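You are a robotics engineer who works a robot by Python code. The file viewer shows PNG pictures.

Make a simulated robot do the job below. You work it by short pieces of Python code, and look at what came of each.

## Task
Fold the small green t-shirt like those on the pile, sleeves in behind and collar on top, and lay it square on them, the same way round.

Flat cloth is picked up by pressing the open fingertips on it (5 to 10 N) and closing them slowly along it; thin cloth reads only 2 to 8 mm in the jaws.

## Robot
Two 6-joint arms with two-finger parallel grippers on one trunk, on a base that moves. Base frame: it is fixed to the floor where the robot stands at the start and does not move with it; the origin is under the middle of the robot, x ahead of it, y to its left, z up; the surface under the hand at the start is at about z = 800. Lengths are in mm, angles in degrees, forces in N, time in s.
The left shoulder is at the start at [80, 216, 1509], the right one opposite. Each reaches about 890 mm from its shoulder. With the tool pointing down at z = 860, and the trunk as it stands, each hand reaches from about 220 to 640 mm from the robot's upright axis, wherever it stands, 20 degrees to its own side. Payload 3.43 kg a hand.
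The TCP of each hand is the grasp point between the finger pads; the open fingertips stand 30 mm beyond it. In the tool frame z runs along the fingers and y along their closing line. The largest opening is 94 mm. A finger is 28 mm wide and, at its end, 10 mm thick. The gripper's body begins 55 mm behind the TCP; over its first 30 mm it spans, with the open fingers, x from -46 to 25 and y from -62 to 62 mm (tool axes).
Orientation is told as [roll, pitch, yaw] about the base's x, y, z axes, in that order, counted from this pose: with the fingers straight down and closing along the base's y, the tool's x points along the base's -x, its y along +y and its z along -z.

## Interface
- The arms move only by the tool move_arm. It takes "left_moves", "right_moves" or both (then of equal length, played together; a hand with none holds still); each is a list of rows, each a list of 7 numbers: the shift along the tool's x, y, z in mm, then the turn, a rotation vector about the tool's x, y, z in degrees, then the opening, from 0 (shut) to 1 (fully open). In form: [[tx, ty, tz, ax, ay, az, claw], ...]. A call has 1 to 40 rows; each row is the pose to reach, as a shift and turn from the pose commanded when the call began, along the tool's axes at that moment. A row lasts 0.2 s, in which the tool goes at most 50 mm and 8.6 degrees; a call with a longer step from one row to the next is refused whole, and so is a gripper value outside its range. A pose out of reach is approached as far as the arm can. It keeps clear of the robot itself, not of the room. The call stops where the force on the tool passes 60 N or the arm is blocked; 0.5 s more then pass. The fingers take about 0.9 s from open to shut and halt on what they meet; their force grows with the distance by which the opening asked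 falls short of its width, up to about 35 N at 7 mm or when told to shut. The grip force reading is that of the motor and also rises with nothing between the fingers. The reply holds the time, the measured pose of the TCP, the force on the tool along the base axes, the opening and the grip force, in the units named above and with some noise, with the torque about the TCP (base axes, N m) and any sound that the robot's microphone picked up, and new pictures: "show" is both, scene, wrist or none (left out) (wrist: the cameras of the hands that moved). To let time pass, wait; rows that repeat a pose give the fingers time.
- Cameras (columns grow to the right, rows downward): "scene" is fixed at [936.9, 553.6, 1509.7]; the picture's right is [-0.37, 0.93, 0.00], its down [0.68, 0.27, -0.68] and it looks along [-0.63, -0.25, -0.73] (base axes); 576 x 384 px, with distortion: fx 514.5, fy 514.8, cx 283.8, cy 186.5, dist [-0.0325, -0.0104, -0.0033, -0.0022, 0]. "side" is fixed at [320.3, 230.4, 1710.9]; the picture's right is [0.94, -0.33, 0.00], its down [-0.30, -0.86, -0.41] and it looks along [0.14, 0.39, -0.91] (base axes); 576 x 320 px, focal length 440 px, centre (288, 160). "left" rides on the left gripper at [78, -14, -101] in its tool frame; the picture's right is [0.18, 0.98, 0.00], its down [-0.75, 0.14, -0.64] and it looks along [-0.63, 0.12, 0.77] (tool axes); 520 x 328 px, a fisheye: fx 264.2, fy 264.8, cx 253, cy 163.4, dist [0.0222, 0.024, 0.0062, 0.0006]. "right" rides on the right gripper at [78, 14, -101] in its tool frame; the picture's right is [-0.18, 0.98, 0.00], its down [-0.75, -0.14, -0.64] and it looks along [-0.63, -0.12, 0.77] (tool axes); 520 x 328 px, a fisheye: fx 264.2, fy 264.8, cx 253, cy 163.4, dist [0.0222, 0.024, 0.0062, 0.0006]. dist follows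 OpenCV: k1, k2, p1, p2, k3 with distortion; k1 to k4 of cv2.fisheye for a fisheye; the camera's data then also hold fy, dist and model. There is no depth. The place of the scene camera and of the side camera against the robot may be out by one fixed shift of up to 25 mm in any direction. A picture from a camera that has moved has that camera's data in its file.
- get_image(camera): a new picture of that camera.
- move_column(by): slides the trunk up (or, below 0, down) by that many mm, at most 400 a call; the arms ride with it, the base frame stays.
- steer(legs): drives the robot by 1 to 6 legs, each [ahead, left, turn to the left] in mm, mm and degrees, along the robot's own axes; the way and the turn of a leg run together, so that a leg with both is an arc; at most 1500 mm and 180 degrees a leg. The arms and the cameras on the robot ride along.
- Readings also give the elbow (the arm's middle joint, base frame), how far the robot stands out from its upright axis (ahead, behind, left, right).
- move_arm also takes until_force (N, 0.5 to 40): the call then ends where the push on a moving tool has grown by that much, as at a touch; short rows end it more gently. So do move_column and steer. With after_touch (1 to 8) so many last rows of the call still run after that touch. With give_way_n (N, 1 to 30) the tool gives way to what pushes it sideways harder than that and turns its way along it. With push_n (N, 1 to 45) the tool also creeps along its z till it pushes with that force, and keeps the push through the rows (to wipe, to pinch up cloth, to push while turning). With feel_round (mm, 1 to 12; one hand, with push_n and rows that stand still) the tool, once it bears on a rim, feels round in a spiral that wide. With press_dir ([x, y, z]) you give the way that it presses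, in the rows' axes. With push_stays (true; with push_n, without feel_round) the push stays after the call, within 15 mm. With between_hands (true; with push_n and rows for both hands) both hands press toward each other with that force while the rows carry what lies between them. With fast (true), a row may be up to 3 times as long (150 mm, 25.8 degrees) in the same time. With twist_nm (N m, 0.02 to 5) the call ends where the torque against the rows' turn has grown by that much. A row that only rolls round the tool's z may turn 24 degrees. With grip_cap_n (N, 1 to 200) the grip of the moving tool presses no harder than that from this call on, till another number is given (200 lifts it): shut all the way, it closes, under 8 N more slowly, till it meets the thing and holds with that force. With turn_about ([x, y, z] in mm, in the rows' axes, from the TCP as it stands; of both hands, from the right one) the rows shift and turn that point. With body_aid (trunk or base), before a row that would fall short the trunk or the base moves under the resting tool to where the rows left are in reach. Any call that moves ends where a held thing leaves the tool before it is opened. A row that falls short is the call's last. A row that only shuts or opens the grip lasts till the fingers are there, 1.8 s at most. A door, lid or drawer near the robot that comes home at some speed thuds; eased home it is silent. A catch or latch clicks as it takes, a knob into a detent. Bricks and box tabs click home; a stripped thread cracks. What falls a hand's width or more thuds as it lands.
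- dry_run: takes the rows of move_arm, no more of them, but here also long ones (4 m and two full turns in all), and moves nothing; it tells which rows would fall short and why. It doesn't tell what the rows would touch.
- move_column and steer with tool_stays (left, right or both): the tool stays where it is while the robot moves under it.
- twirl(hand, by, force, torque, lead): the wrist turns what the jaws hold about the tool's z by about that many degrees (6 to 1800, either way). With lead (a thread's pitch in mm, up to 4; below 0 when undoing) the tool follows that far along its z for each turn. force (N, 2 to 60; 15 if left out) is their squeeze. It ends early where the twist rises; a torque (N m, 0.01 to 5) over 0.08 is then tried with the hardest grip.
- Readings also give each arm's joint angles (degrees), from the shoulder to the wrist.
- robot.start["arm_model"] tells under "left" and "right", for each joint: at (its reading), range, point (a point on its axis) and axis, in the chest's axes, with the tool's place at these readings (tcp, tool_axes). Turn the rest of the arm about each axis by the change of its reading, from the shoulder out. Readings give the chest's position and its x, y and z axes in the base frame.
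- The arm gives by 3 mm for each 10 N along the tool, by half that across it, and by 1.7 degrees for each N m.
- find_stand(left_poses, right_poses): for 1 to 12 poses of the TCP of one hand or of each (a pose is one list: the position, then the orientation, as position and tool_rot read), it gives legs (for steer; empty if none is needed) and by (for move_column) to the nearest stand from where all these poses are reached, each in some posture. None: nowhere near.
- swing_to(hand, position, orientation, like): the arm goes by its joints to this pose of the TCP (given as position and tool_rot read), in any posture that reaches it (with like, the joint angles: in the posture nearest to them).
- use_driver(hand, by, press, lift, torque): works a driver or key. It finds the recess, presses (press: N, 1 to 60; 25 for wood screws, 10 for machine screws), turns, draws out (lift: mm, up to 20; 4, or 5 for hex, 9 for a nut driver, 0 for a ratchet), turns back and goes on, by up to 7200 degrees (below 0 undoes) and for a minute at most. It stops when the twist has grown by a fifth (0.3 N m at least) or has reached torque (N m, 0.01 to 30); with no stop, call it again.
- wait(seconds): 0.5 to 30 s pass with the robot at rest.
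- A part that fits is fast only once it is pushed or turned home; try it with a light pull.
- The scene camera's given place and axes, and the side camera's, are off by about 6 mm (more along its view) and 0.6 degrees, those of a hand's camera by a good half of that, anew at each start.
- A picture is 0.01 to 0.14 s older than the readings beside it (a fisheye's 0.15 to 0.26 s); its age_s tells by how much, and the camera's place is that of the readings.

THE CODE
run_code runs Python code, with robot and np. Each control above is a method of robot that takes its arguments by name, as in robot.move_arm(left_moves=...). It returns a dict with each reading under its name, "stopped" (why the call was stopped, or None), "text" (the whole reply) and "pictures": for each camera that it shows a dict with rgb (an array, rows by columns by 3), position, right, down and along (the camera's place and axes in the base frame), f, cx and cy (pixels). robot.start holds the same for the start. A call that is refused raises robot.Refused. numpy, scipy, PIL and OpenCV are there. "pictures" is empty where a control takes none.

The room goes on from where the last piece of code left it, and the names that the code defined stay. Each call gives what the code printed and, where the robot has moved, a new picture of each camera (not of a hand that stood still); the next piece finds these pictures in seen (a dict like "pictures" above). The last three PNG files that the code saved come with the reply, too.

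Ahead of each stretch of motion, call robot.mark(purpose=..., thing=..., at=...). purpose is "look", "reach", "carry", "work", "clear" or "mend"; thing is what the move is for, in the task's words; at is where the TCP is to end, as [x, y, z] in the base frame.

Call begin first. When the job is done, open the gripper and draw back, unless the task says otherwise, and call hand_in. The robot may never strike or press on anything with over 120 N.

Request:
begin()

```text
The code runs in /workdir/runs/start0.
t: 0.0
left_position: [298.9, 399.2, 1039.7]
left_tool_rot: [0.0, -0.1, 0.1]
left_wrist_force: [0.0, 0.0, 0.0]
left_torque: [0.0, 0.0, 0.0]
left_width: 94.1
left_finger_force: 0.0
left_joint angles: [40.1, -8.7, 0.0, 123.6, 0.1, -114.8, -40.0]
left_elbow: [66.0, 204.0, 1145.0]
right_position: [458.7, 41.4, 1038.3]
right_tool_rot: [0.0, 0.0, 0.0]
right_wrist_force: [0.0, 0.0, 0.0]
right_torque: [0.0, 0.0, 0.0]
right_width: 94.1
right_finger_force: 0.0
right_joint angles: [-34.2, 17.7, 0.0, 91.4, 0.0, -109.1, 34.1]
right_elbow: [200.0, -134.0, 1175.0]
trunk travel left (down, up): [-840.0, 0.0]
robot x, y, heading: [-1.1, 1.1, -0.1]
stands out: [510.0, 330.0, 460.0, 310.0]
chest position: [0.1, 0.1, 1508.5]
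chest axes: [[1.0, 0.0, -0.0001], [0.0, 1.0, 0.0], [0.0001, 0.0, 1.0]]
at 0 s; pictures: scene, right, left, side
```

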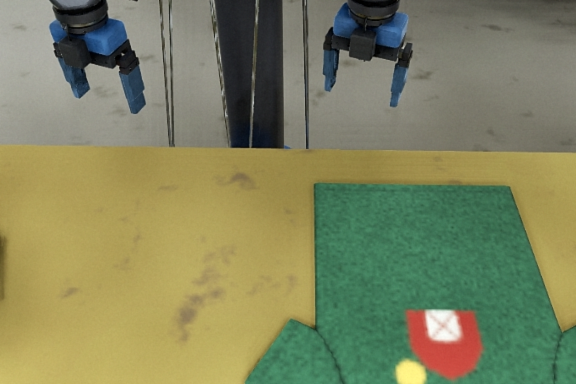

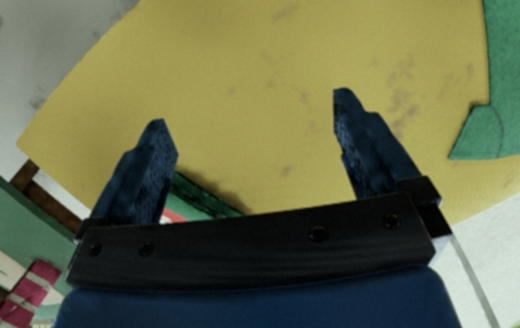

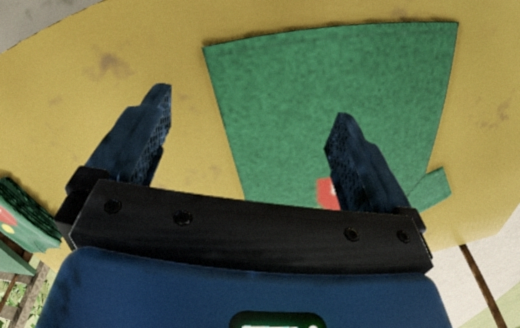

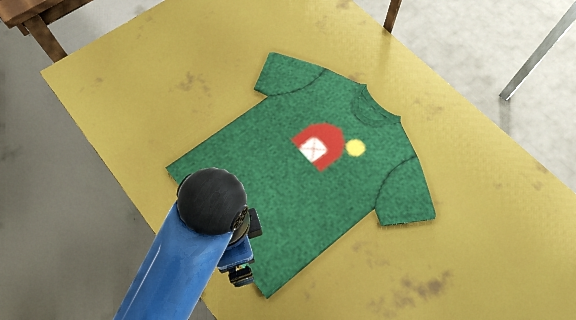

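```python
import numpy as np, cv2
from PIL import Image
s=robot.start
print(s.keys())
for k,v in s['pictures'].items():
    print(k,{a:(b if a!='rgb' else b.shape) for a,b in v.items()})
print(s['arm_model'])
def save(p,name,sc=2):
    im=p['rgb'] if isinstance(p,dict) else p
    Image.fromarray(cv2.resize(np.asarray(im).astype(np.uint8),None,fx=sc,fy=sc,interpolation=cv2.INTER_CUBIC)).save(name)
save(s['pictures']['scene'],'scene.png',2.5);save(s['pictures']['side'],'side.png',2.5);save(s['pictures']['right'],'right.png',2.5)
```

```text
dict_keys(['stopped', 'text', 't', 'left_position', 'left_tool_rot', 'left_wrist_force', 'left_torque', 'left_width', 'left_finger_force', 'left_joint angles', 'left_elbow', 'right_position', 'right_tool_rot', 'right_wrist_force', 'right_torque', 'right_width', 'right_finger_force', 'right_joint angles', 'right_elbow', 'trunk travel left (down, up)', 'robot x, y, heading', 'stands out', 'chest position', 'chest axes', 'pictures', 'arm_model'])
scene {'position': array([ 936.9,  553.6, 1509.7]), 'right': array([-0.3741,  0.9274,  0.    ]), 'down': array([ 0.6799,  0.2743, -0.68  ]), 'along': array([-0.6307, -0.2544, -0.7332]), 'f': 514.5, 'cx': 283.8, 'cy': 186.5, 'fy': 514.8, 'dist': array([-0.0325, -0.0104, -0.0033, -0.0022,  0.    ]), 'model': 'radial', 'age_s': 0.09, 'rgb': (384, 576, 3)}
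right {'position': array([ 380.9,   55.1, 1139. ]), 'right': array([ 1.842e-01,  9.829e-01, -1.000e-04]), 'down': array([ 0.7547, -0.1414,  0.6406]), 'along': array([ 0.6296, -0.1181, -0.7679]), 'f': 264.2, 'cx': 253.0, 'cy': 163.4, 'fy': 264.8, 'dist': array([0.0222, 0.024 , 0.0062, 0.0006]), 'model': 'fisheye', 'age_s': 0.156, 'rgb': (328, 520, 3)}
left {'position': array([ 221.3,  383.8, 1140. ]), 'right': array([-1.844e-01,  9.828e-01, -6.000e-04]), 'down': array([0.7529, 0.1417, 0.6426]), 'along': array([ 0.6317,  0.1181, -0.7661]), 'f': 264.2, 'cx': 253.0, 'cy': 163.4, 'fy': 264.8, 'dist': array([0.0222, 0.024 , 0.0062, 0.0006]), 'model': 'fisheye', 'age_s': 0.183, 'rgb': (328, 520, 3)}
side {'position': array([ 320.3,  230.4, 1710.9]), 'right': array([ 0.9449, -0.3273,  0.    ]), 'down': array([-0.2981, -0.8606, -0.4129]), 'along': array([ 0.1352,  0.3901, -0.9108]), 'f': 439.6, 'cx': 288.0, 'cy': 160.0, 'age_s': 0.087, 'rgb': (320, 576, 3)}
{'left': {'at': [40.06, -8.72, 0.0, 123.6, 0.1, -114.8, -39.96], 'range': [[-107.0, 107.0], [-66.0, 124.0], [0.0, 0.0], [2.0, 147.0], [-164.0, 164.0], [-115.0, 115.0], [-172.0, 172.0]], 'point': [[79.9, 215.6, 102.0], [79.9, 215.6, 0.1], [67.3, 205.0, -107.4], [65.9, 203.8, -363.7], [148.3, 273.1, -354.6], [298.2, 399.2, -263.7], [298.4, 399.2, -333.7]], 'axis': [[-0.0001, 0.0, 1.0], [0.6436, -0.7653, 0.0], [0.0, 0.0, 0.0], [0.6436, -0.7653, 0.0], [-0.6943, -0.5839, -0.4208], [0.6431, -0.7658, 0.0016], [-0.0022, 0.0002, 1.0]], 'slides': [False, False, False, False, False, False, False], 'tcp': [298.7, 399.2, -468.7], 'tool_axes': [[-1.0, -0.0011, -0.0022], [-0.0011, 1.0, -0.0002], [0.0022, -0.0002, -1.0]]}, 'right': {'at': [-34.15, 17.7, 0.0, 91.39, 0.04, -109.11, 34.14], 'range': [[-107.0, 107.0], [-66.0, 124.0], [0.0, 0.0],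 [2.0, 147.0], [-164.0, 164.0], [-115.0, 115.0], [-172.0, 172.0]], 'point': [[79.9, -215.7, 102.0], [79.9, -215.7, 0.1], [107.2, -197.1, -103.5], [200.3, -134.0, -333.9], [289.8, -73.3, -335.7], [458.6, 41.2, -265.0], [458.6, 41.3, -335.0]], 'axis': [[0.0001, 0.0, -1.0], [0.5614, -0.8276, 0.0], [0.0, 0.0, 0.0], [0.5614, -0.8276, 0.0], [0.782, 0.5305, 0.3271], [0.5616, -0.8274, -0.0007], [-0.0007, 0.0004, -1.0]], 'slides': [False, False, False, False, False, False, False], 'tcp': [458.5, 41.3, -470.0], 'tool_axes': [[-1.0, -0.0004, 0.0007], [-0.0004, 1.0, 0.0004], [-0.0007, 0.0004, -1.0]]}}
at 0 s; pictures: scene.png, side.png, right.png
```

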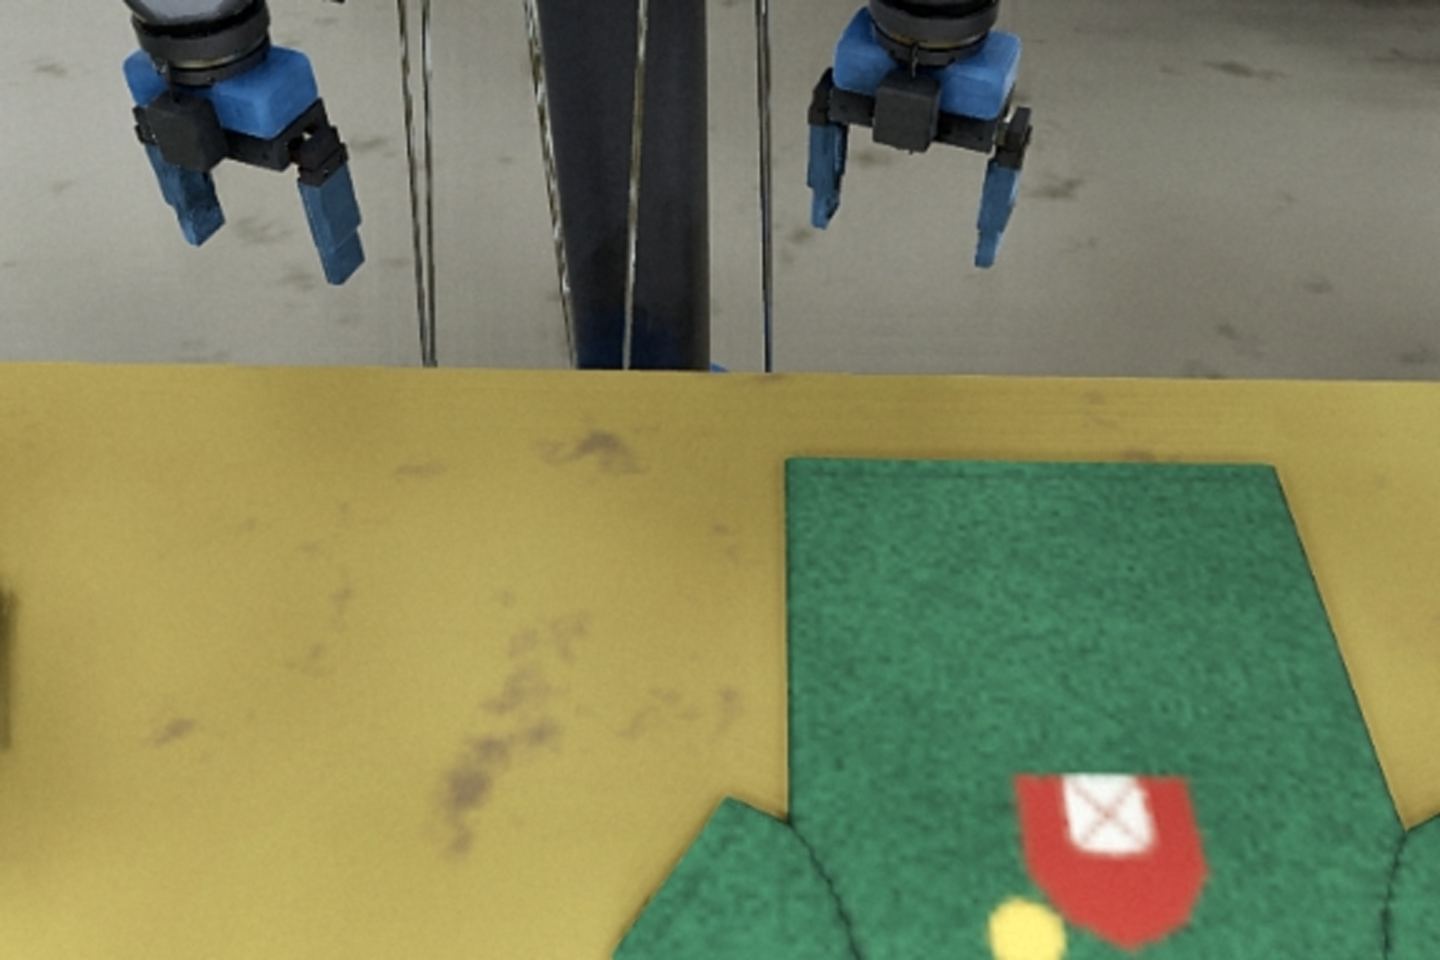

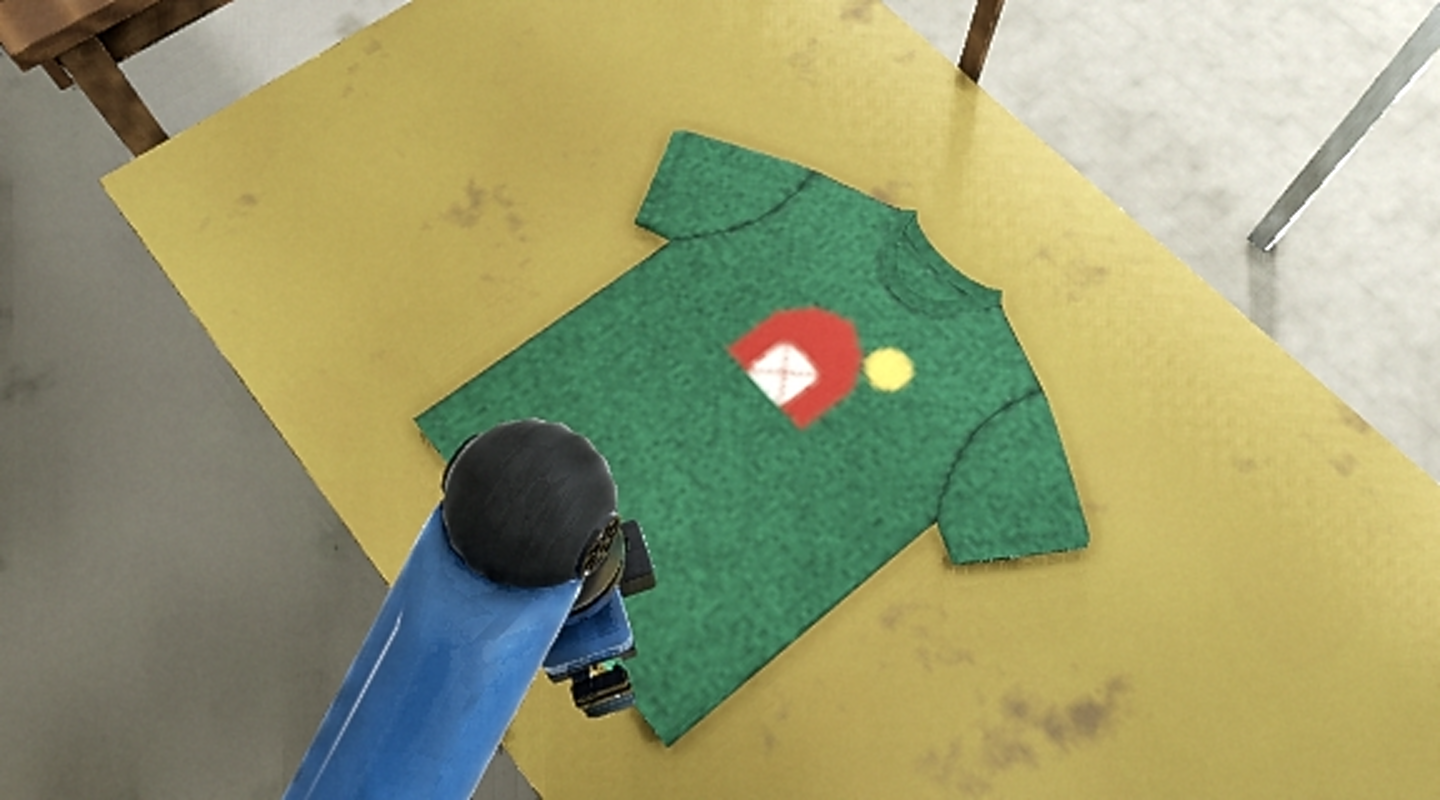

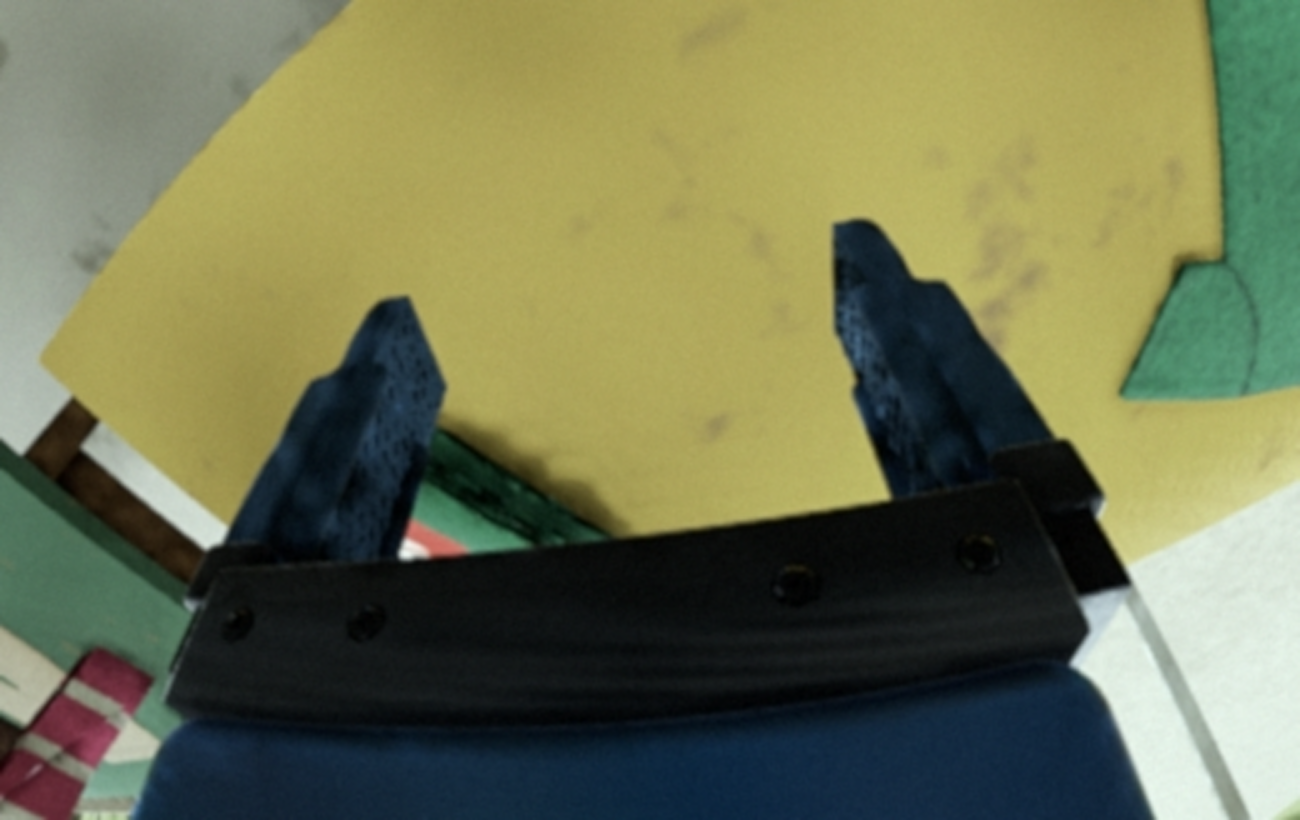

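```python
def proj(p,P):
    P=np.asarray(P,float); sh=P.shape[:-1]; P=P.reshape(-1,3)
    d=P-np.asarray(p['position'])
    X=d@np.asarray(p['right']);Y=d@np.asarray(p['down']);Z=d@np.asarray(p['along'])
    m=p.get('model'); f=p['f']; fy=p.get('fy',f)
    if m=='fisheye':
        r=np.hypot(X,Y); th=np.arctan2(r,Z); k=p['dist']
        td=th*(1+k[0]*th**2+k[1]*th**4+k[2]*th**6+k[3]*th**8)
        x=X/np.maximum(r,1e-9)*td;y=Y/np.maximum(r,1e-9)*td
        bad=th>1.4
    else:
        bad=Z<1
        x=X/np.maximum(Z,1);y=Y/np.maximum(Z,1)
        if m=='radial':
            k1,k2,p1,p2,k3=p['dist'];r2=x*x+y*y
            bad|=r2>1.0
            c=1+k1*r2+k2*r2**2+k3*r2**3
            x,y=x*c+2*p1*x*y+p2*(r2+2*x*x),y*c+p1*(r2+2*y*y)+2*p2*x*y
    u=f*x+p['cx'];v=fy*y+p['cy']
    u[bad]=-1e4;v[bad]=-1e4
    return np.stack([u,v],-1).reshape(sh+(2,))
def ray(p,u,v):
    m=p.get('model'); f=p['f']; fy=p.get('fy',f)
    K=np.array([[f,0,p['cx']],[0,fy,p['cy']],[0,0,1.]])
    pt=np.array([[[u,v]]],float)
    if m=='fisheye':
        x=(u-p['cx'])/f;y=(v-p['cy'])/fy;td=np.hypot(x,y);k=p['dist'];th=td
        for i in range(30):
            th=th-(th*(1+k[0]*th**2+k[1]*th**4+k[2]*th**6+k[3]*th**8)-td)/(1+3*k[0]*th**2+5*k[1]*th**4+7*k[2]*th**6+9*k[3]*th**8)
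        d=np.array([x/max(td,1e-9)*np.sin(th),y/max(td,1e-9)*np.sin(th),np.cos(th)])
    elif m=='radial':
        x,y=cv2.undistortPoints(pt,K,np.asarray(p['dist']))[0,0]; d=np.array([x,y,1])
    else: d=np.array([(u-p['cx'])/f,(v-p['cy'])/fy,1])
    w=d[0]*np.asarray(p['right'])+d[1]*np.asarray(p['down'])+d[2]*np.asarray(p['along'])
    return w/np.linalg.norm(w)
def hit(p,u,v,z=800):
    r=ray(p,u,v);o=np.asarray(p['position']);return o+r*(z-o[2])/r[2]
def ortho(p,x0,x1,y0,y1,z=800,sc=1.0,grid=50,lab=100):
    # picture: up = +x, left = +y
    xs=np.arange(x1,x0,-1/sc);ys=np.arange(y1,y0,-1/sc)
    X,Y=np.meshgrid(xs,ys,indexing='ij')
    uv=proj(p,np.stack([X,Y,np.full_like(X,z)],-1)).astype(np.float32)
    im=cv2.remap(np.ascontiguousarray(p['rgb']).astype(np.uint8),uv[...,0],uv[...,1],cv2.INTER_CUBIC)
    if grid:
        ov=im.copy()
        for x in range(int(np.ceil(x0/grid)*grid),int(x1),grid):
            r=int(round((x1-x)*sc));cv2.line(ov,(0,r),(im.shape[1],r),(255,255,255),1)
        for y in range(int(np.ceil(y0/grid)*grid),int(y1),grid):
            c=int(round((y1-y)*sc));cv2.line(ov,(c,0),(c,im.shape[0]),(255,255,255),1)
        im=cv2.addWeighted(ov,0.3,im,0.7,0)
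        for x in range(int(np.ceil(x0/lab)*lab),int(x1),lab):
            cv2.putText(im,str(x),(2,int((x1-x)*sc)),0,0.45,(255,0,255),1)
        for y in range(int(np.ceil(y0/lab)*lab),int(y1),lab):
            cv2.putText(im,str(y),(int((y1-y)*sc),12),0,0.45,(255,0,255),1)
    return im
P=s['pictures']
a=[ortho(P[k],0,1200,-600,1100,sc=0.55,grid=100) for k in ['scene','side','left','right']]
Image.fromarray(np.vstack([np.hstack(a[:2]),np.hstack(a[2:])])).save('o.png')
save(P['left'],'left.png',2.5)
```

```text
at 0 s; pictures: o.png, left.png
```

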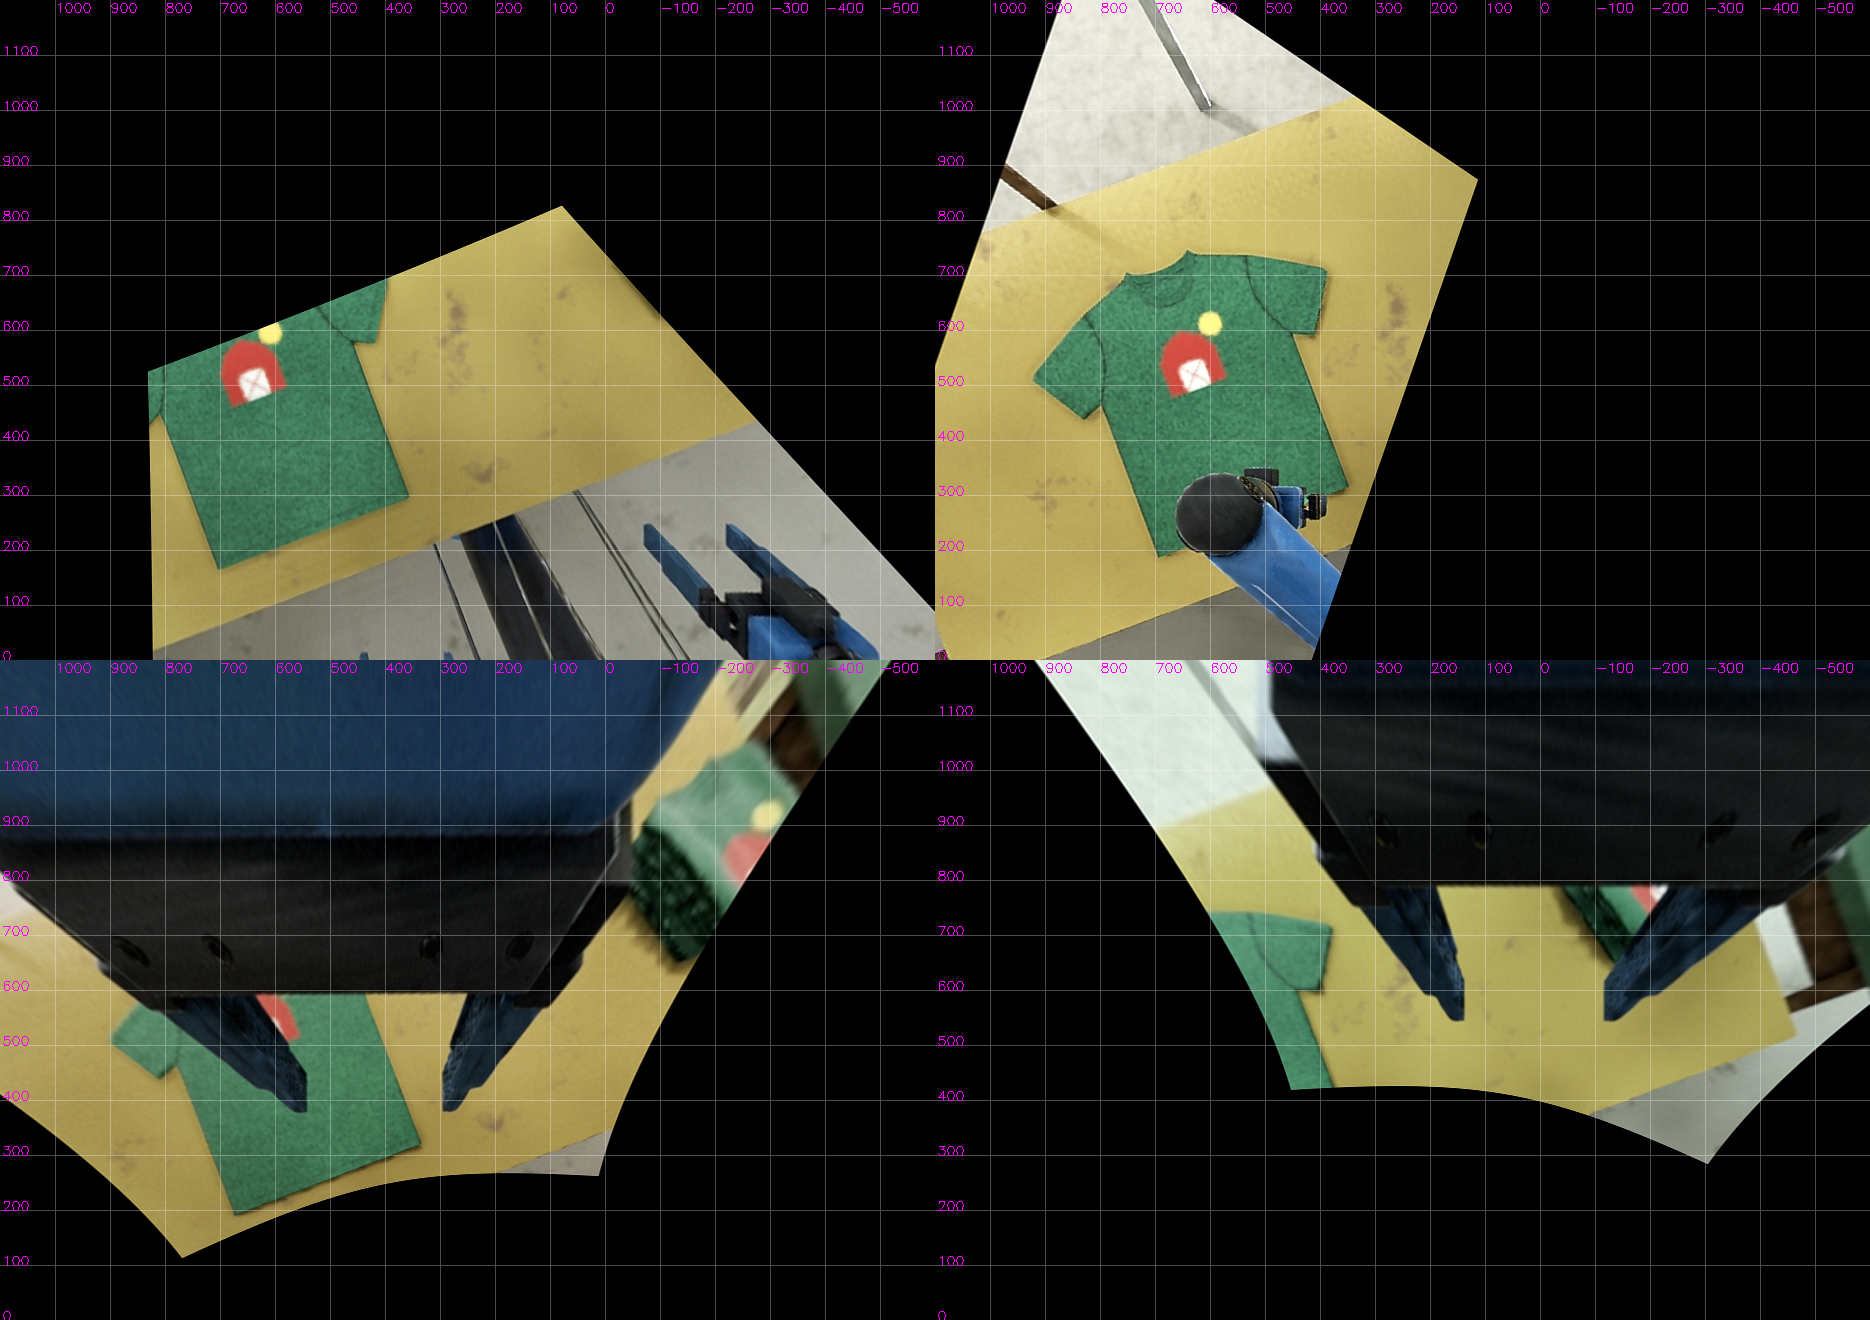

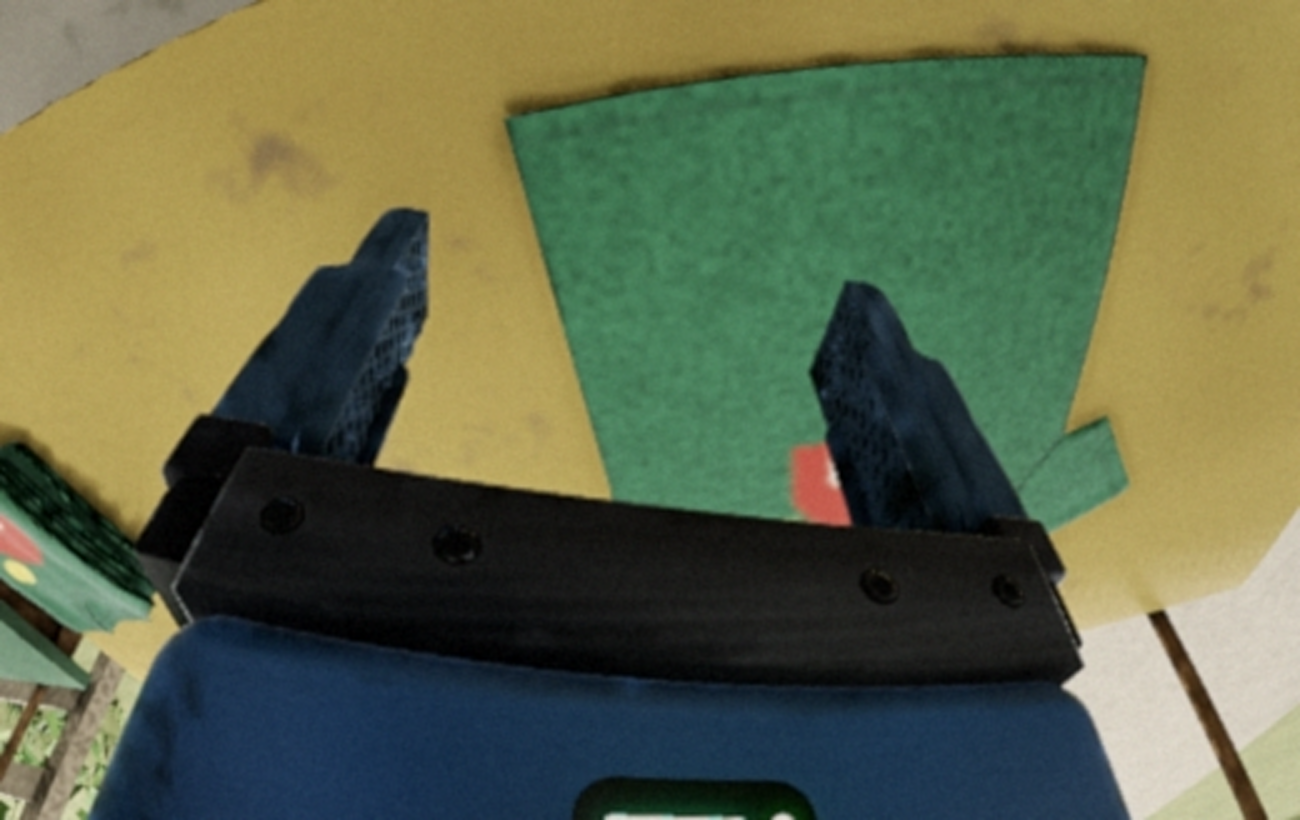

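```python
from scipy.spatial.transform import Rotation as Ro, Slerp
from scipy.optimize import least_squares
sd=P['side'];sc=P['scene'];lf=P['left'];rt=P['right']
pts={'hemL':(414,418),'hemR':(669,746),'pitL':(670,241),'pitR':(937,521),'slvL_lo':(635,222),'slvL_hi':(676,130),'slvR_lo':(953,565),'slvR_hi':(1090,545),'shL':(815,170),'shR':(1043,390),'neckL':(915,210),'neckR':(1002,291),'barnL':(728,350),'barnR':(803,430),'sun':(888,369),'tabNL':(101,179),'tabN2':(541,799),'tabL2':(412,1),'tabF1':(880,1),'tabF2':(1439,485)}
W={k:hit(sd,(u+.5)/2.5-.5,(v+.5)/2.5-.5) for k,(u,v) in pts.items()}
for k in W: print(k,W[k].round(0))
def ang(a,b): d=b-a; return np.degrees(np.arctan2(d[1],d[0])),np.linalg.norm(d)
print(ang(W['hemR'],W['hemL']),ang(W['hemR'],W['pitR']),ang(W['hemL'],W['pitL']),ang(W['tabN2'],W['tabNL']),ang(W['tabF2'],W['tabF1']))
f=lambda p,u,v,z=800:hit(p,(u+.5)/2.5-.5,(v+.5)/2.5-.5,z)
for z in (790,800,810):
    print(z,'scene hemR',f(sc,786,458,z).round(),'hemL',f(sc,1274,465,z).round(),'pitR',f(sc,790,824,z).round(),'slvRlo',f(sc,727,797,z).round())
    print(z,'left hemR',f(lf,507,118,z).round(),'hemL',f(lf,1146,55,z).round(),'slvLlo',f(lf,1108,416,z).round(),'slvLhi',f(lf,1130,485,z).round())
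    print(z,'right pitR',f(rt,1224,261,z).round(),'slvRlo',f(rt,1181,264,z).round(),'slvRhi',f(rt,1120,398,z).round(),'corner',f(rt,40,360,z).round())
```

```text
hemL [188. 695. 800.]
hemR [318. 349. 800.]
pitL [465. 798. 800.]
pitR [595. 451. 800.]
slvL_lo [439. 830. 800.]
slvL_hi [512. 923. 800.]
slvR_lo [592. 411. 800.]
slvR_hi [711. 388. 800.]
shL [628. 830. 800.]
shR [737. 534. 800.]
neckL [705. 753. 800.]
neckR [746. 641. 800.]
barnL [479. 667. 800.]
barnR [516. 569. 800.]
sun [612. 600. 800.]
tabNL [ -51. 1054.  800.]
tabN2 [211. 344. 800.]
tabL2 [ 294. 1183.  800.]
tabF1 [ 776. 1016.  800.]
tabF2 [1026.  337.  800.]
(np.float64(110.5307339027595), np.float64(369.8646627329417)) (np.float64(20.236739928121086), np.float64(295.7364065185309)) (np.float64(20.432856950922385), np.float64(295.3000467784567)) (np.float64(110.24805691288759), np.float64(757.361310092042)) (np.float64(110.19841058700639), np.float64(723.2139055264289))
790 scene hemR [287. 354. 790.] hemL [154. 707. 790.] pitR [575. 460. 790.] slvRlo [572. 418. 790.]
790 left hemR [324. 334. 790.] hemL [190. 682. 790.] slvLlo [444. 826. 790.] slvLhi [515. 918. 790.]
790 right pitR [608. 455. 790.] slvRlo [607. 411. 790.] slvRhi [728. 391. 790.] corner [ 522. -478.  790.]
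800 scene hemR [296. 357. 800.] hemL [165. 705. 800.] pitR [580. 461. 800.] slvRlo [577. 420. 800.]
800 left hemR [321. 336. 800.] hemL [191. 674. 800.] slvLlo [438. 813. 800.] slvLhi [506. 903. 800.]
800 right pitR [601. 444. 800.] slvRlo [600. 401. 800.] slvRhi [718. 382. 800.] corner [ 518. -463.  800.]
810 scene hemR [305. 360. 810.] hemL [176. 702. 810.] pitR [585. 463. 810.] slvRlo [582. 422. 810.]
810 left hemR [318. 337. 810.] hemL [192. 665. 810.] slvLlo [432. 800. 810.] slvLhi [498. 888. 810.]
810 right pitR [595. 433. 810.] slvRlo [594. 391. 810.] slvRhi [708. 372. 810.] corner [ 514. -448.  810.]
at 0 s; pictures: none, as the robot has not moved
```

```python
R0=np.diag([-1.,1,-1])
def Rm(rpy): return Ro.from_euler('xyz',rpy,degrees=True).as_matrix()@R0
def rpy_of(R): return Ro.from_matrix(R@R0).as_euler('xyz',degrees=True)
AM=s['arm_model']
def fk(h,q,full=False):
    m=AM[h];R=np.eye(3);t=np.zeros(3);pts=[]
    for i in range(7):
        a=np.array(m['axis'][i]);p=np.array(m['point'][i]);pts.append(R@p+t)
        if np.linalg.norm(a)<.5: continue
        Ri=Ro.from_rotvec(a/np.linalg.norm(a)*np.radians(q[i]-m['at'][i])).as_matrix()
        t=R@(p-Ri@p)+t;R=R@Ri
    pos=R@np.array(m['tcp'])+t;Rt=R@np.array(m['tool_axes']).T
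    return (pos,Rt,pts) if full else (pos,Rt)
IDX=[0,1,3,4,5,6]
def ik(h,pos,R,base=(0,0,0),cz=1508.5,q0=None):
    Rb=Ro.from_euler('z',base[2],degrees=True).as_matrix()
    pc=Rb.T@(np.array(pos)-np.array([base[0],base[1],cz]));Rc=Rb.T@R
    rg=np.array(AM[h]['range'])[IDX]
    q=np.array(AM[h]['at'] if q0 is None else q0,float)
    def res(x):
        qq=q.copy();qq[IDX]=x;p,Rr=fk(h,qq)
        return np.r_[p-pc,300*Ro.from_matrix(Rr@Rc.T).as_rotvec()]
    r=least_squares(res,np.clip(q[IDX],rg[:,0]+.01,rg[:,1]-.01),bounds=(rg[:,0],rg[:,1]),xtol=1e-5,ftol=1e-6,max_nfev=60)
    q[IDX]=r.x
    return q,np.linalg.norm(r.fun)
for pos,rpy in [([620,-130,1100],[0,0,0]),([660,-130,1130],[0,-8,0]),([640,-140,1150],[0,-10,10]),([640,-140,1120],[0,-5,10])]:
    q,e=ik('right',pos,Rm(rpy));print(pos,rpy,q.round(0),round(e,1))
last=dict(s)
def cur(h): return np.array(last[h+'_position'],float),Rm(last[h+'_tool_rot'])
def rows_from(h,poses,start=None):
    p0,Rr=cur(h) if start is None else start
    return [list(map(float,np.r_[Rr.T@(np.array(p)-p0),Ro.from_matrix(Rr.T@R).as_rotvec(degrees=True),g])) for p,R,g in poses]
def line(p0,Ra,g0,p1,Rb,g1,n=None,step=35,astep=7,ease=True):
    p0=np.array(p0,float);p1=np.array(p1,float)
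    a=np.degrees(Ro.from_matrix(Ra.T@Rb).magnitude());k=1.25 if ease else 1
    if n is None: n=int(max(1,np.ceil(k*np.linalg.norm(p1-p0)/step),np.ceil(k*a/astep)))
    sl=Slerp([0,1],Ro.from_matrix([Ra,Rb]));out=[]
    for i in range(1,n+1):
        t=i/n
        if ease: t=0.5*t+0.5*(3*t*t-2*t**3)
        out.append((p0+(p1-p0)*t,sl(min(t,1)).as_matrix(),g0+(g1-g0)*t))
    return out
def mv(left=None,right=None,**kw):
    global last
    a={}
    if left is not None:a['left_moves']=rows_from('left',left)
    if right is not None:a['right_moves']=rows_from('right',right)
    r=robot.move_arm(**a,**kw);last.update(r);rep(r);return r
def rep(r):
    print('t',r.get('t'),'stopped',r['stopped'])
    for h in('left','right'):
        if h+'_position' in r: print(' ',h,r[h+'_position'],r[h+'_tool_rot'],'F',r[h+'_wrist_force'],'w',r[h+'_width'],'g',r[h+'_finger_force'],'q',r[h+'_joint angles'])
    print('  base',r.get('robot x, y, heading'),'chest',r.get('chest position'))
    for l in r['text'].split('\n'):
        if not any(l.startswith(k) for k in ('t:','left_','right_','trunk travel','robot x','stands out','chest')): print('  >',l)
pp=line(*cur('right'),1,[640,-140,1120],Rm([0,-5,10]),1)
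print(robot.dry_run(right_moves=rows_from('right',pp))['text'])
```

```text
[620, -130, 1100] [0, 0, 0] [  -9.   35.    0.   76.   -0. -110.    9.] 0.0
[660, -130, 1130] [0, -8, 0] [  -9.   38.    0.   75.   -1. -105.    8.] 0.0
[640, -140, 1150] [0, -10, 10] [  -8.   34.    0.   85.    0. -109.   -2.] 0.0
[640, -140, 1120] [0, -5, 10] [  -8.   35.    0.   77.    0. -108.   -2.] 0.0
every row is in reach
at 0 s; pictures: scene, side
```

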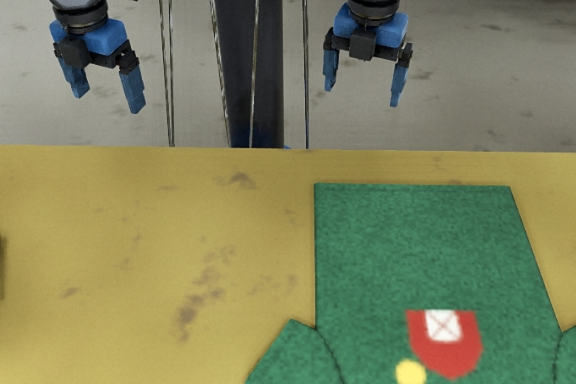

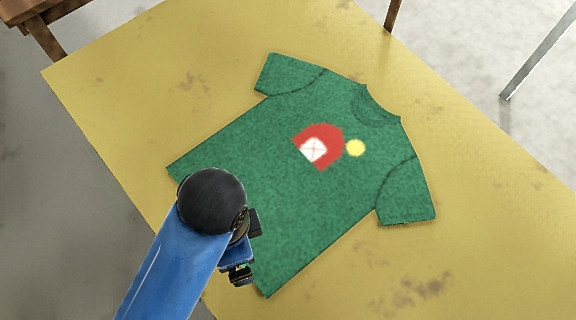

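```python
tgt=[690,-140,1120]
print(ik('right',tgt,Rm([0,-8,10])))
robot.mark(purpose='look',thing='pile of folded t-shirts',at=tgt)
pp=line(*cur('right'),1,tgt,Rm([0,-8,10]),1)
r=mv(right=pp)
pr=robot.get_image('right')
print(pr.keys())
pr=pr['pictures']['right'] if 'pictures' in pr else pr
pile1=pr
save(pr,'right.png',2.5)
Image.fromarray(ortho(pr,550,1050,-400,100,z=860,sc=2)).save('o.png')
```

```text
(array([ -6.9298996 ,  42.38983736,   0.        ,  64.5376667 ,
         0.42548073, -98.93919775,  -2.97511992]), np.float64(1.1281534652666493e-10))
t 2.9 stopped None
  left [298.9, 399.4, 1039.5] [0.0, -0.1, 0.1] F [-1.2, -0.7, 0.5] w 94.1 g 0.1 q [40.1, -8.7, 0.0, 123.6, 0.1, -114.8, -40.0]
  right [690.5, -140.3, 1119.9] [0.2, -7.9, 10.1] F [-1.1, 0.1, 0.5] w 94.1 g 0.0 q [-6.8, 42.6, 0.0, 64.2, 0.7, -99.0, -3.2]
  base [-1.1, 1.1, -0.1] chest [0.1, 0.2, 1508.5]
  > right joints allow a turn about the tool's z of: [170.0, -170.0]
Traceback (most recent call last):
  File "code5", line 7, in <module>
    pr=robot.get_image('right')
TypeError: Robot.__getattr__.<locals>.call() takes 0 positional arguments but 1 was given
at 3 s; pictures: scene, right, side
```

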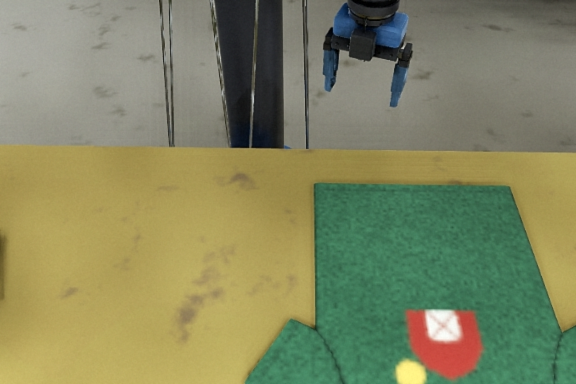

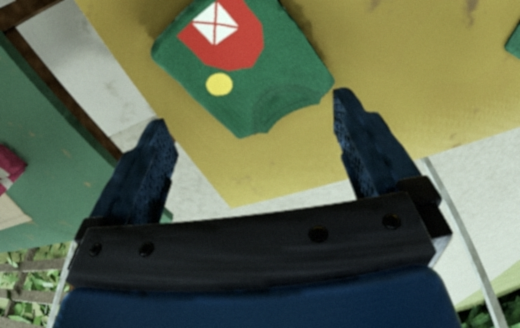

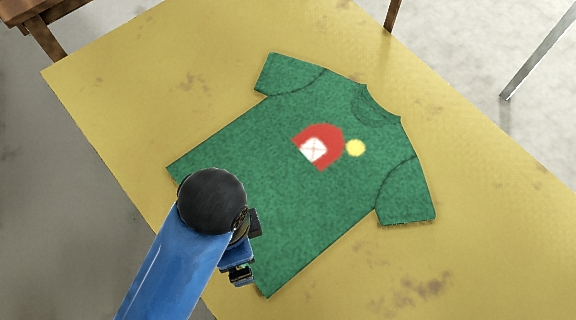

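```python
def img(c):
    r=robot.get_image(camera=c); return r['pictures'][c]
def avg(c,n=4):
    ps=[img(c) for i in range(n)];p=dict(ps[-1]);p['rgb']=np.mean([q['rgb'].astype(float) for q in ps],0).round().astype(np.uint8);return p
pile1=avg('right')
save(pile1['rgb'][0:170,120:370],'right.png',5)
Image.fromarray(ortho(pile1,550,1050,-400,100,z=850,sc=2)).save('o.png')
lf2=avg('left');save(lf2['rgb'][160:280,0:100],'left.png',8)
print(last['t'])
```

```text
2.9
at 3 s; pictures: right.png, o.png, left.png
```

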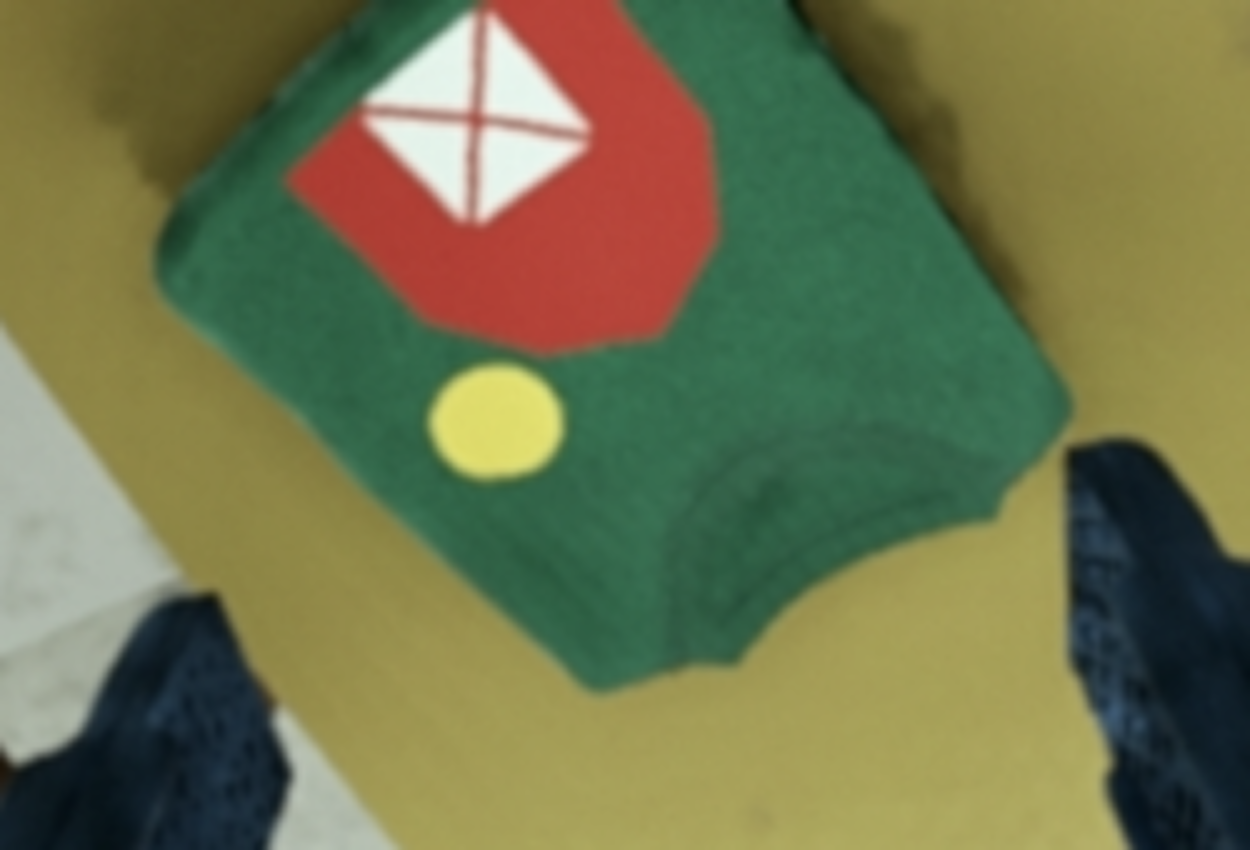

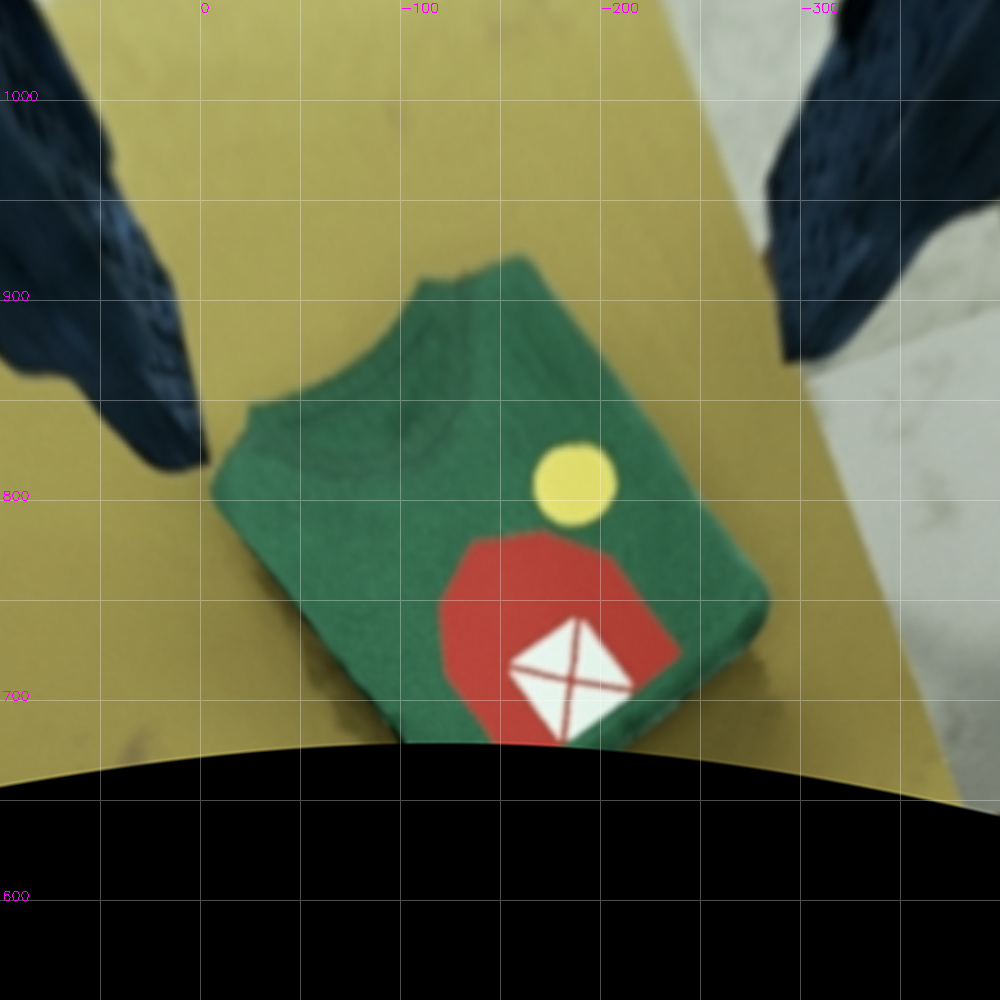

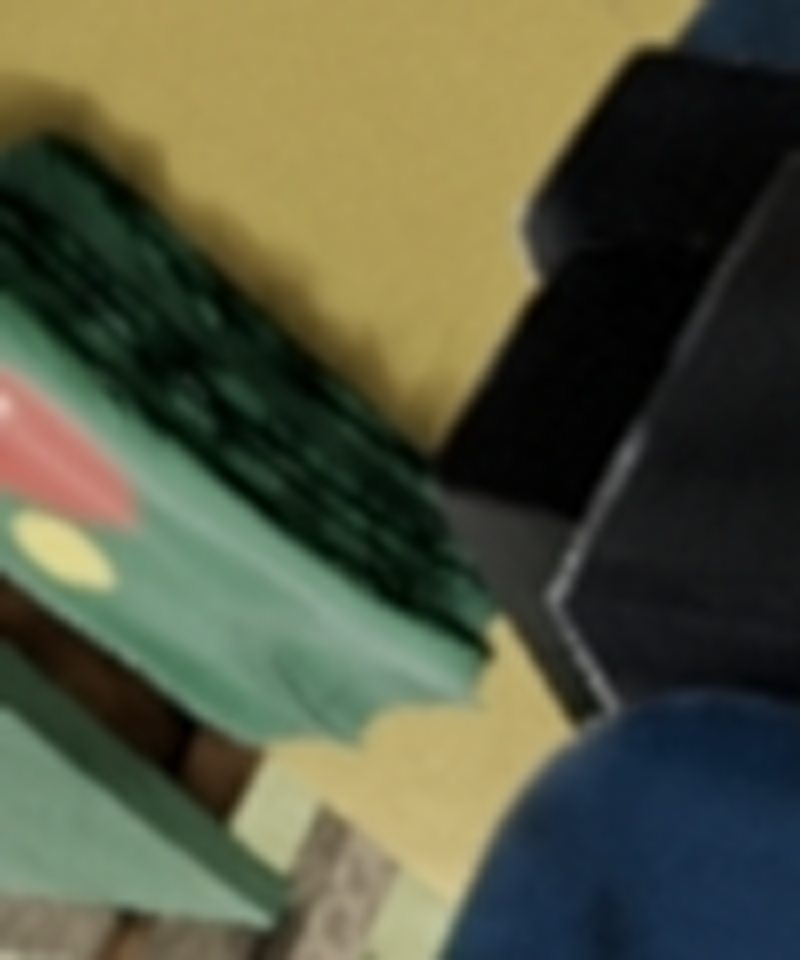

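```python
def tri(obs):
    A=np.zeros((3,3));b=np.zeros(3);rs=[]
    for p,u,v in obs:
        r=ray(p,u,v);M=np.eye(3)-np.outer(r,r);A+=M;b+=M@p['position'];rs.append((M,p['position']))
    x=np.linalg.solve(A,b);return x,[round(np.linalg.norm(M@(x-o)),1) for M,o in rs]
a5=lambda u,v:(pile1,120+(u+.5)/5-.5,(v+.5)/5-.5)
l8=lambda u,v:(lf2,(u+.5)/8-.5,160+(v+.5)/8-.5)
print('sun',tri([a5(497,421),l8(63,551)]))
print('neckL',tri([a5(997,518),l8(478,706)]))
print('neckR',tri([a5(740,664),l8(360,745)]))
print('door top-left',tri([a5(594,135),(rt,(425+.5)/2.5-.5,(553+.5)/2.5-.5)]))
def orthoF(p,o,th,u0,u1,v0,v1,z=800,sc=2.0,grid=50):
    c,sn=np.cos(np.radians(th)),np.sin(np.radians(th))
    q=dict(p);Rz=np.array([[c,sn,0],[-sn,c,0],[0,0,1]])
    q['position']=Rz@(np.array(p['position'])-np.array([o[0],o[1],0]))
    for k in('right','down','along'):q[k]=Rz@np.array(p[k])
    return ortho(q,u0,u1,v0,v1,z,sc,grid,lab=grid)
sd=avg('side')
Image.fromarray(orthoF(sd,(253,522),20.35,-60,560,-330,330,sc=1.8)).save('o.png')
Image.fromarray(orthoF(pile1,(780,-140),36,-180,180,-160,160,z=850,sc=3)).save('o2.png')
```

```text
sun (array([ 805.89769705, -185.88214898,  853.80605466]), [np.float64(0.9), np.float64(0.9)])
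neckL (array([845.95444918, -24.42826068, 849.38523731]), [np.float64(1.1), np.float64(1.1)])
neckR (array([ 913.02889342, -108.59871853,  845.80676853]), [np.float64(0.6), np.float64(0.6)])
door top-left (array([ 710.60796109, -154.30149001,  863.25318399]), [np.float64(1.8), np.float64(1.8)])
at 3 s; pictures: o.png, o2.png
```

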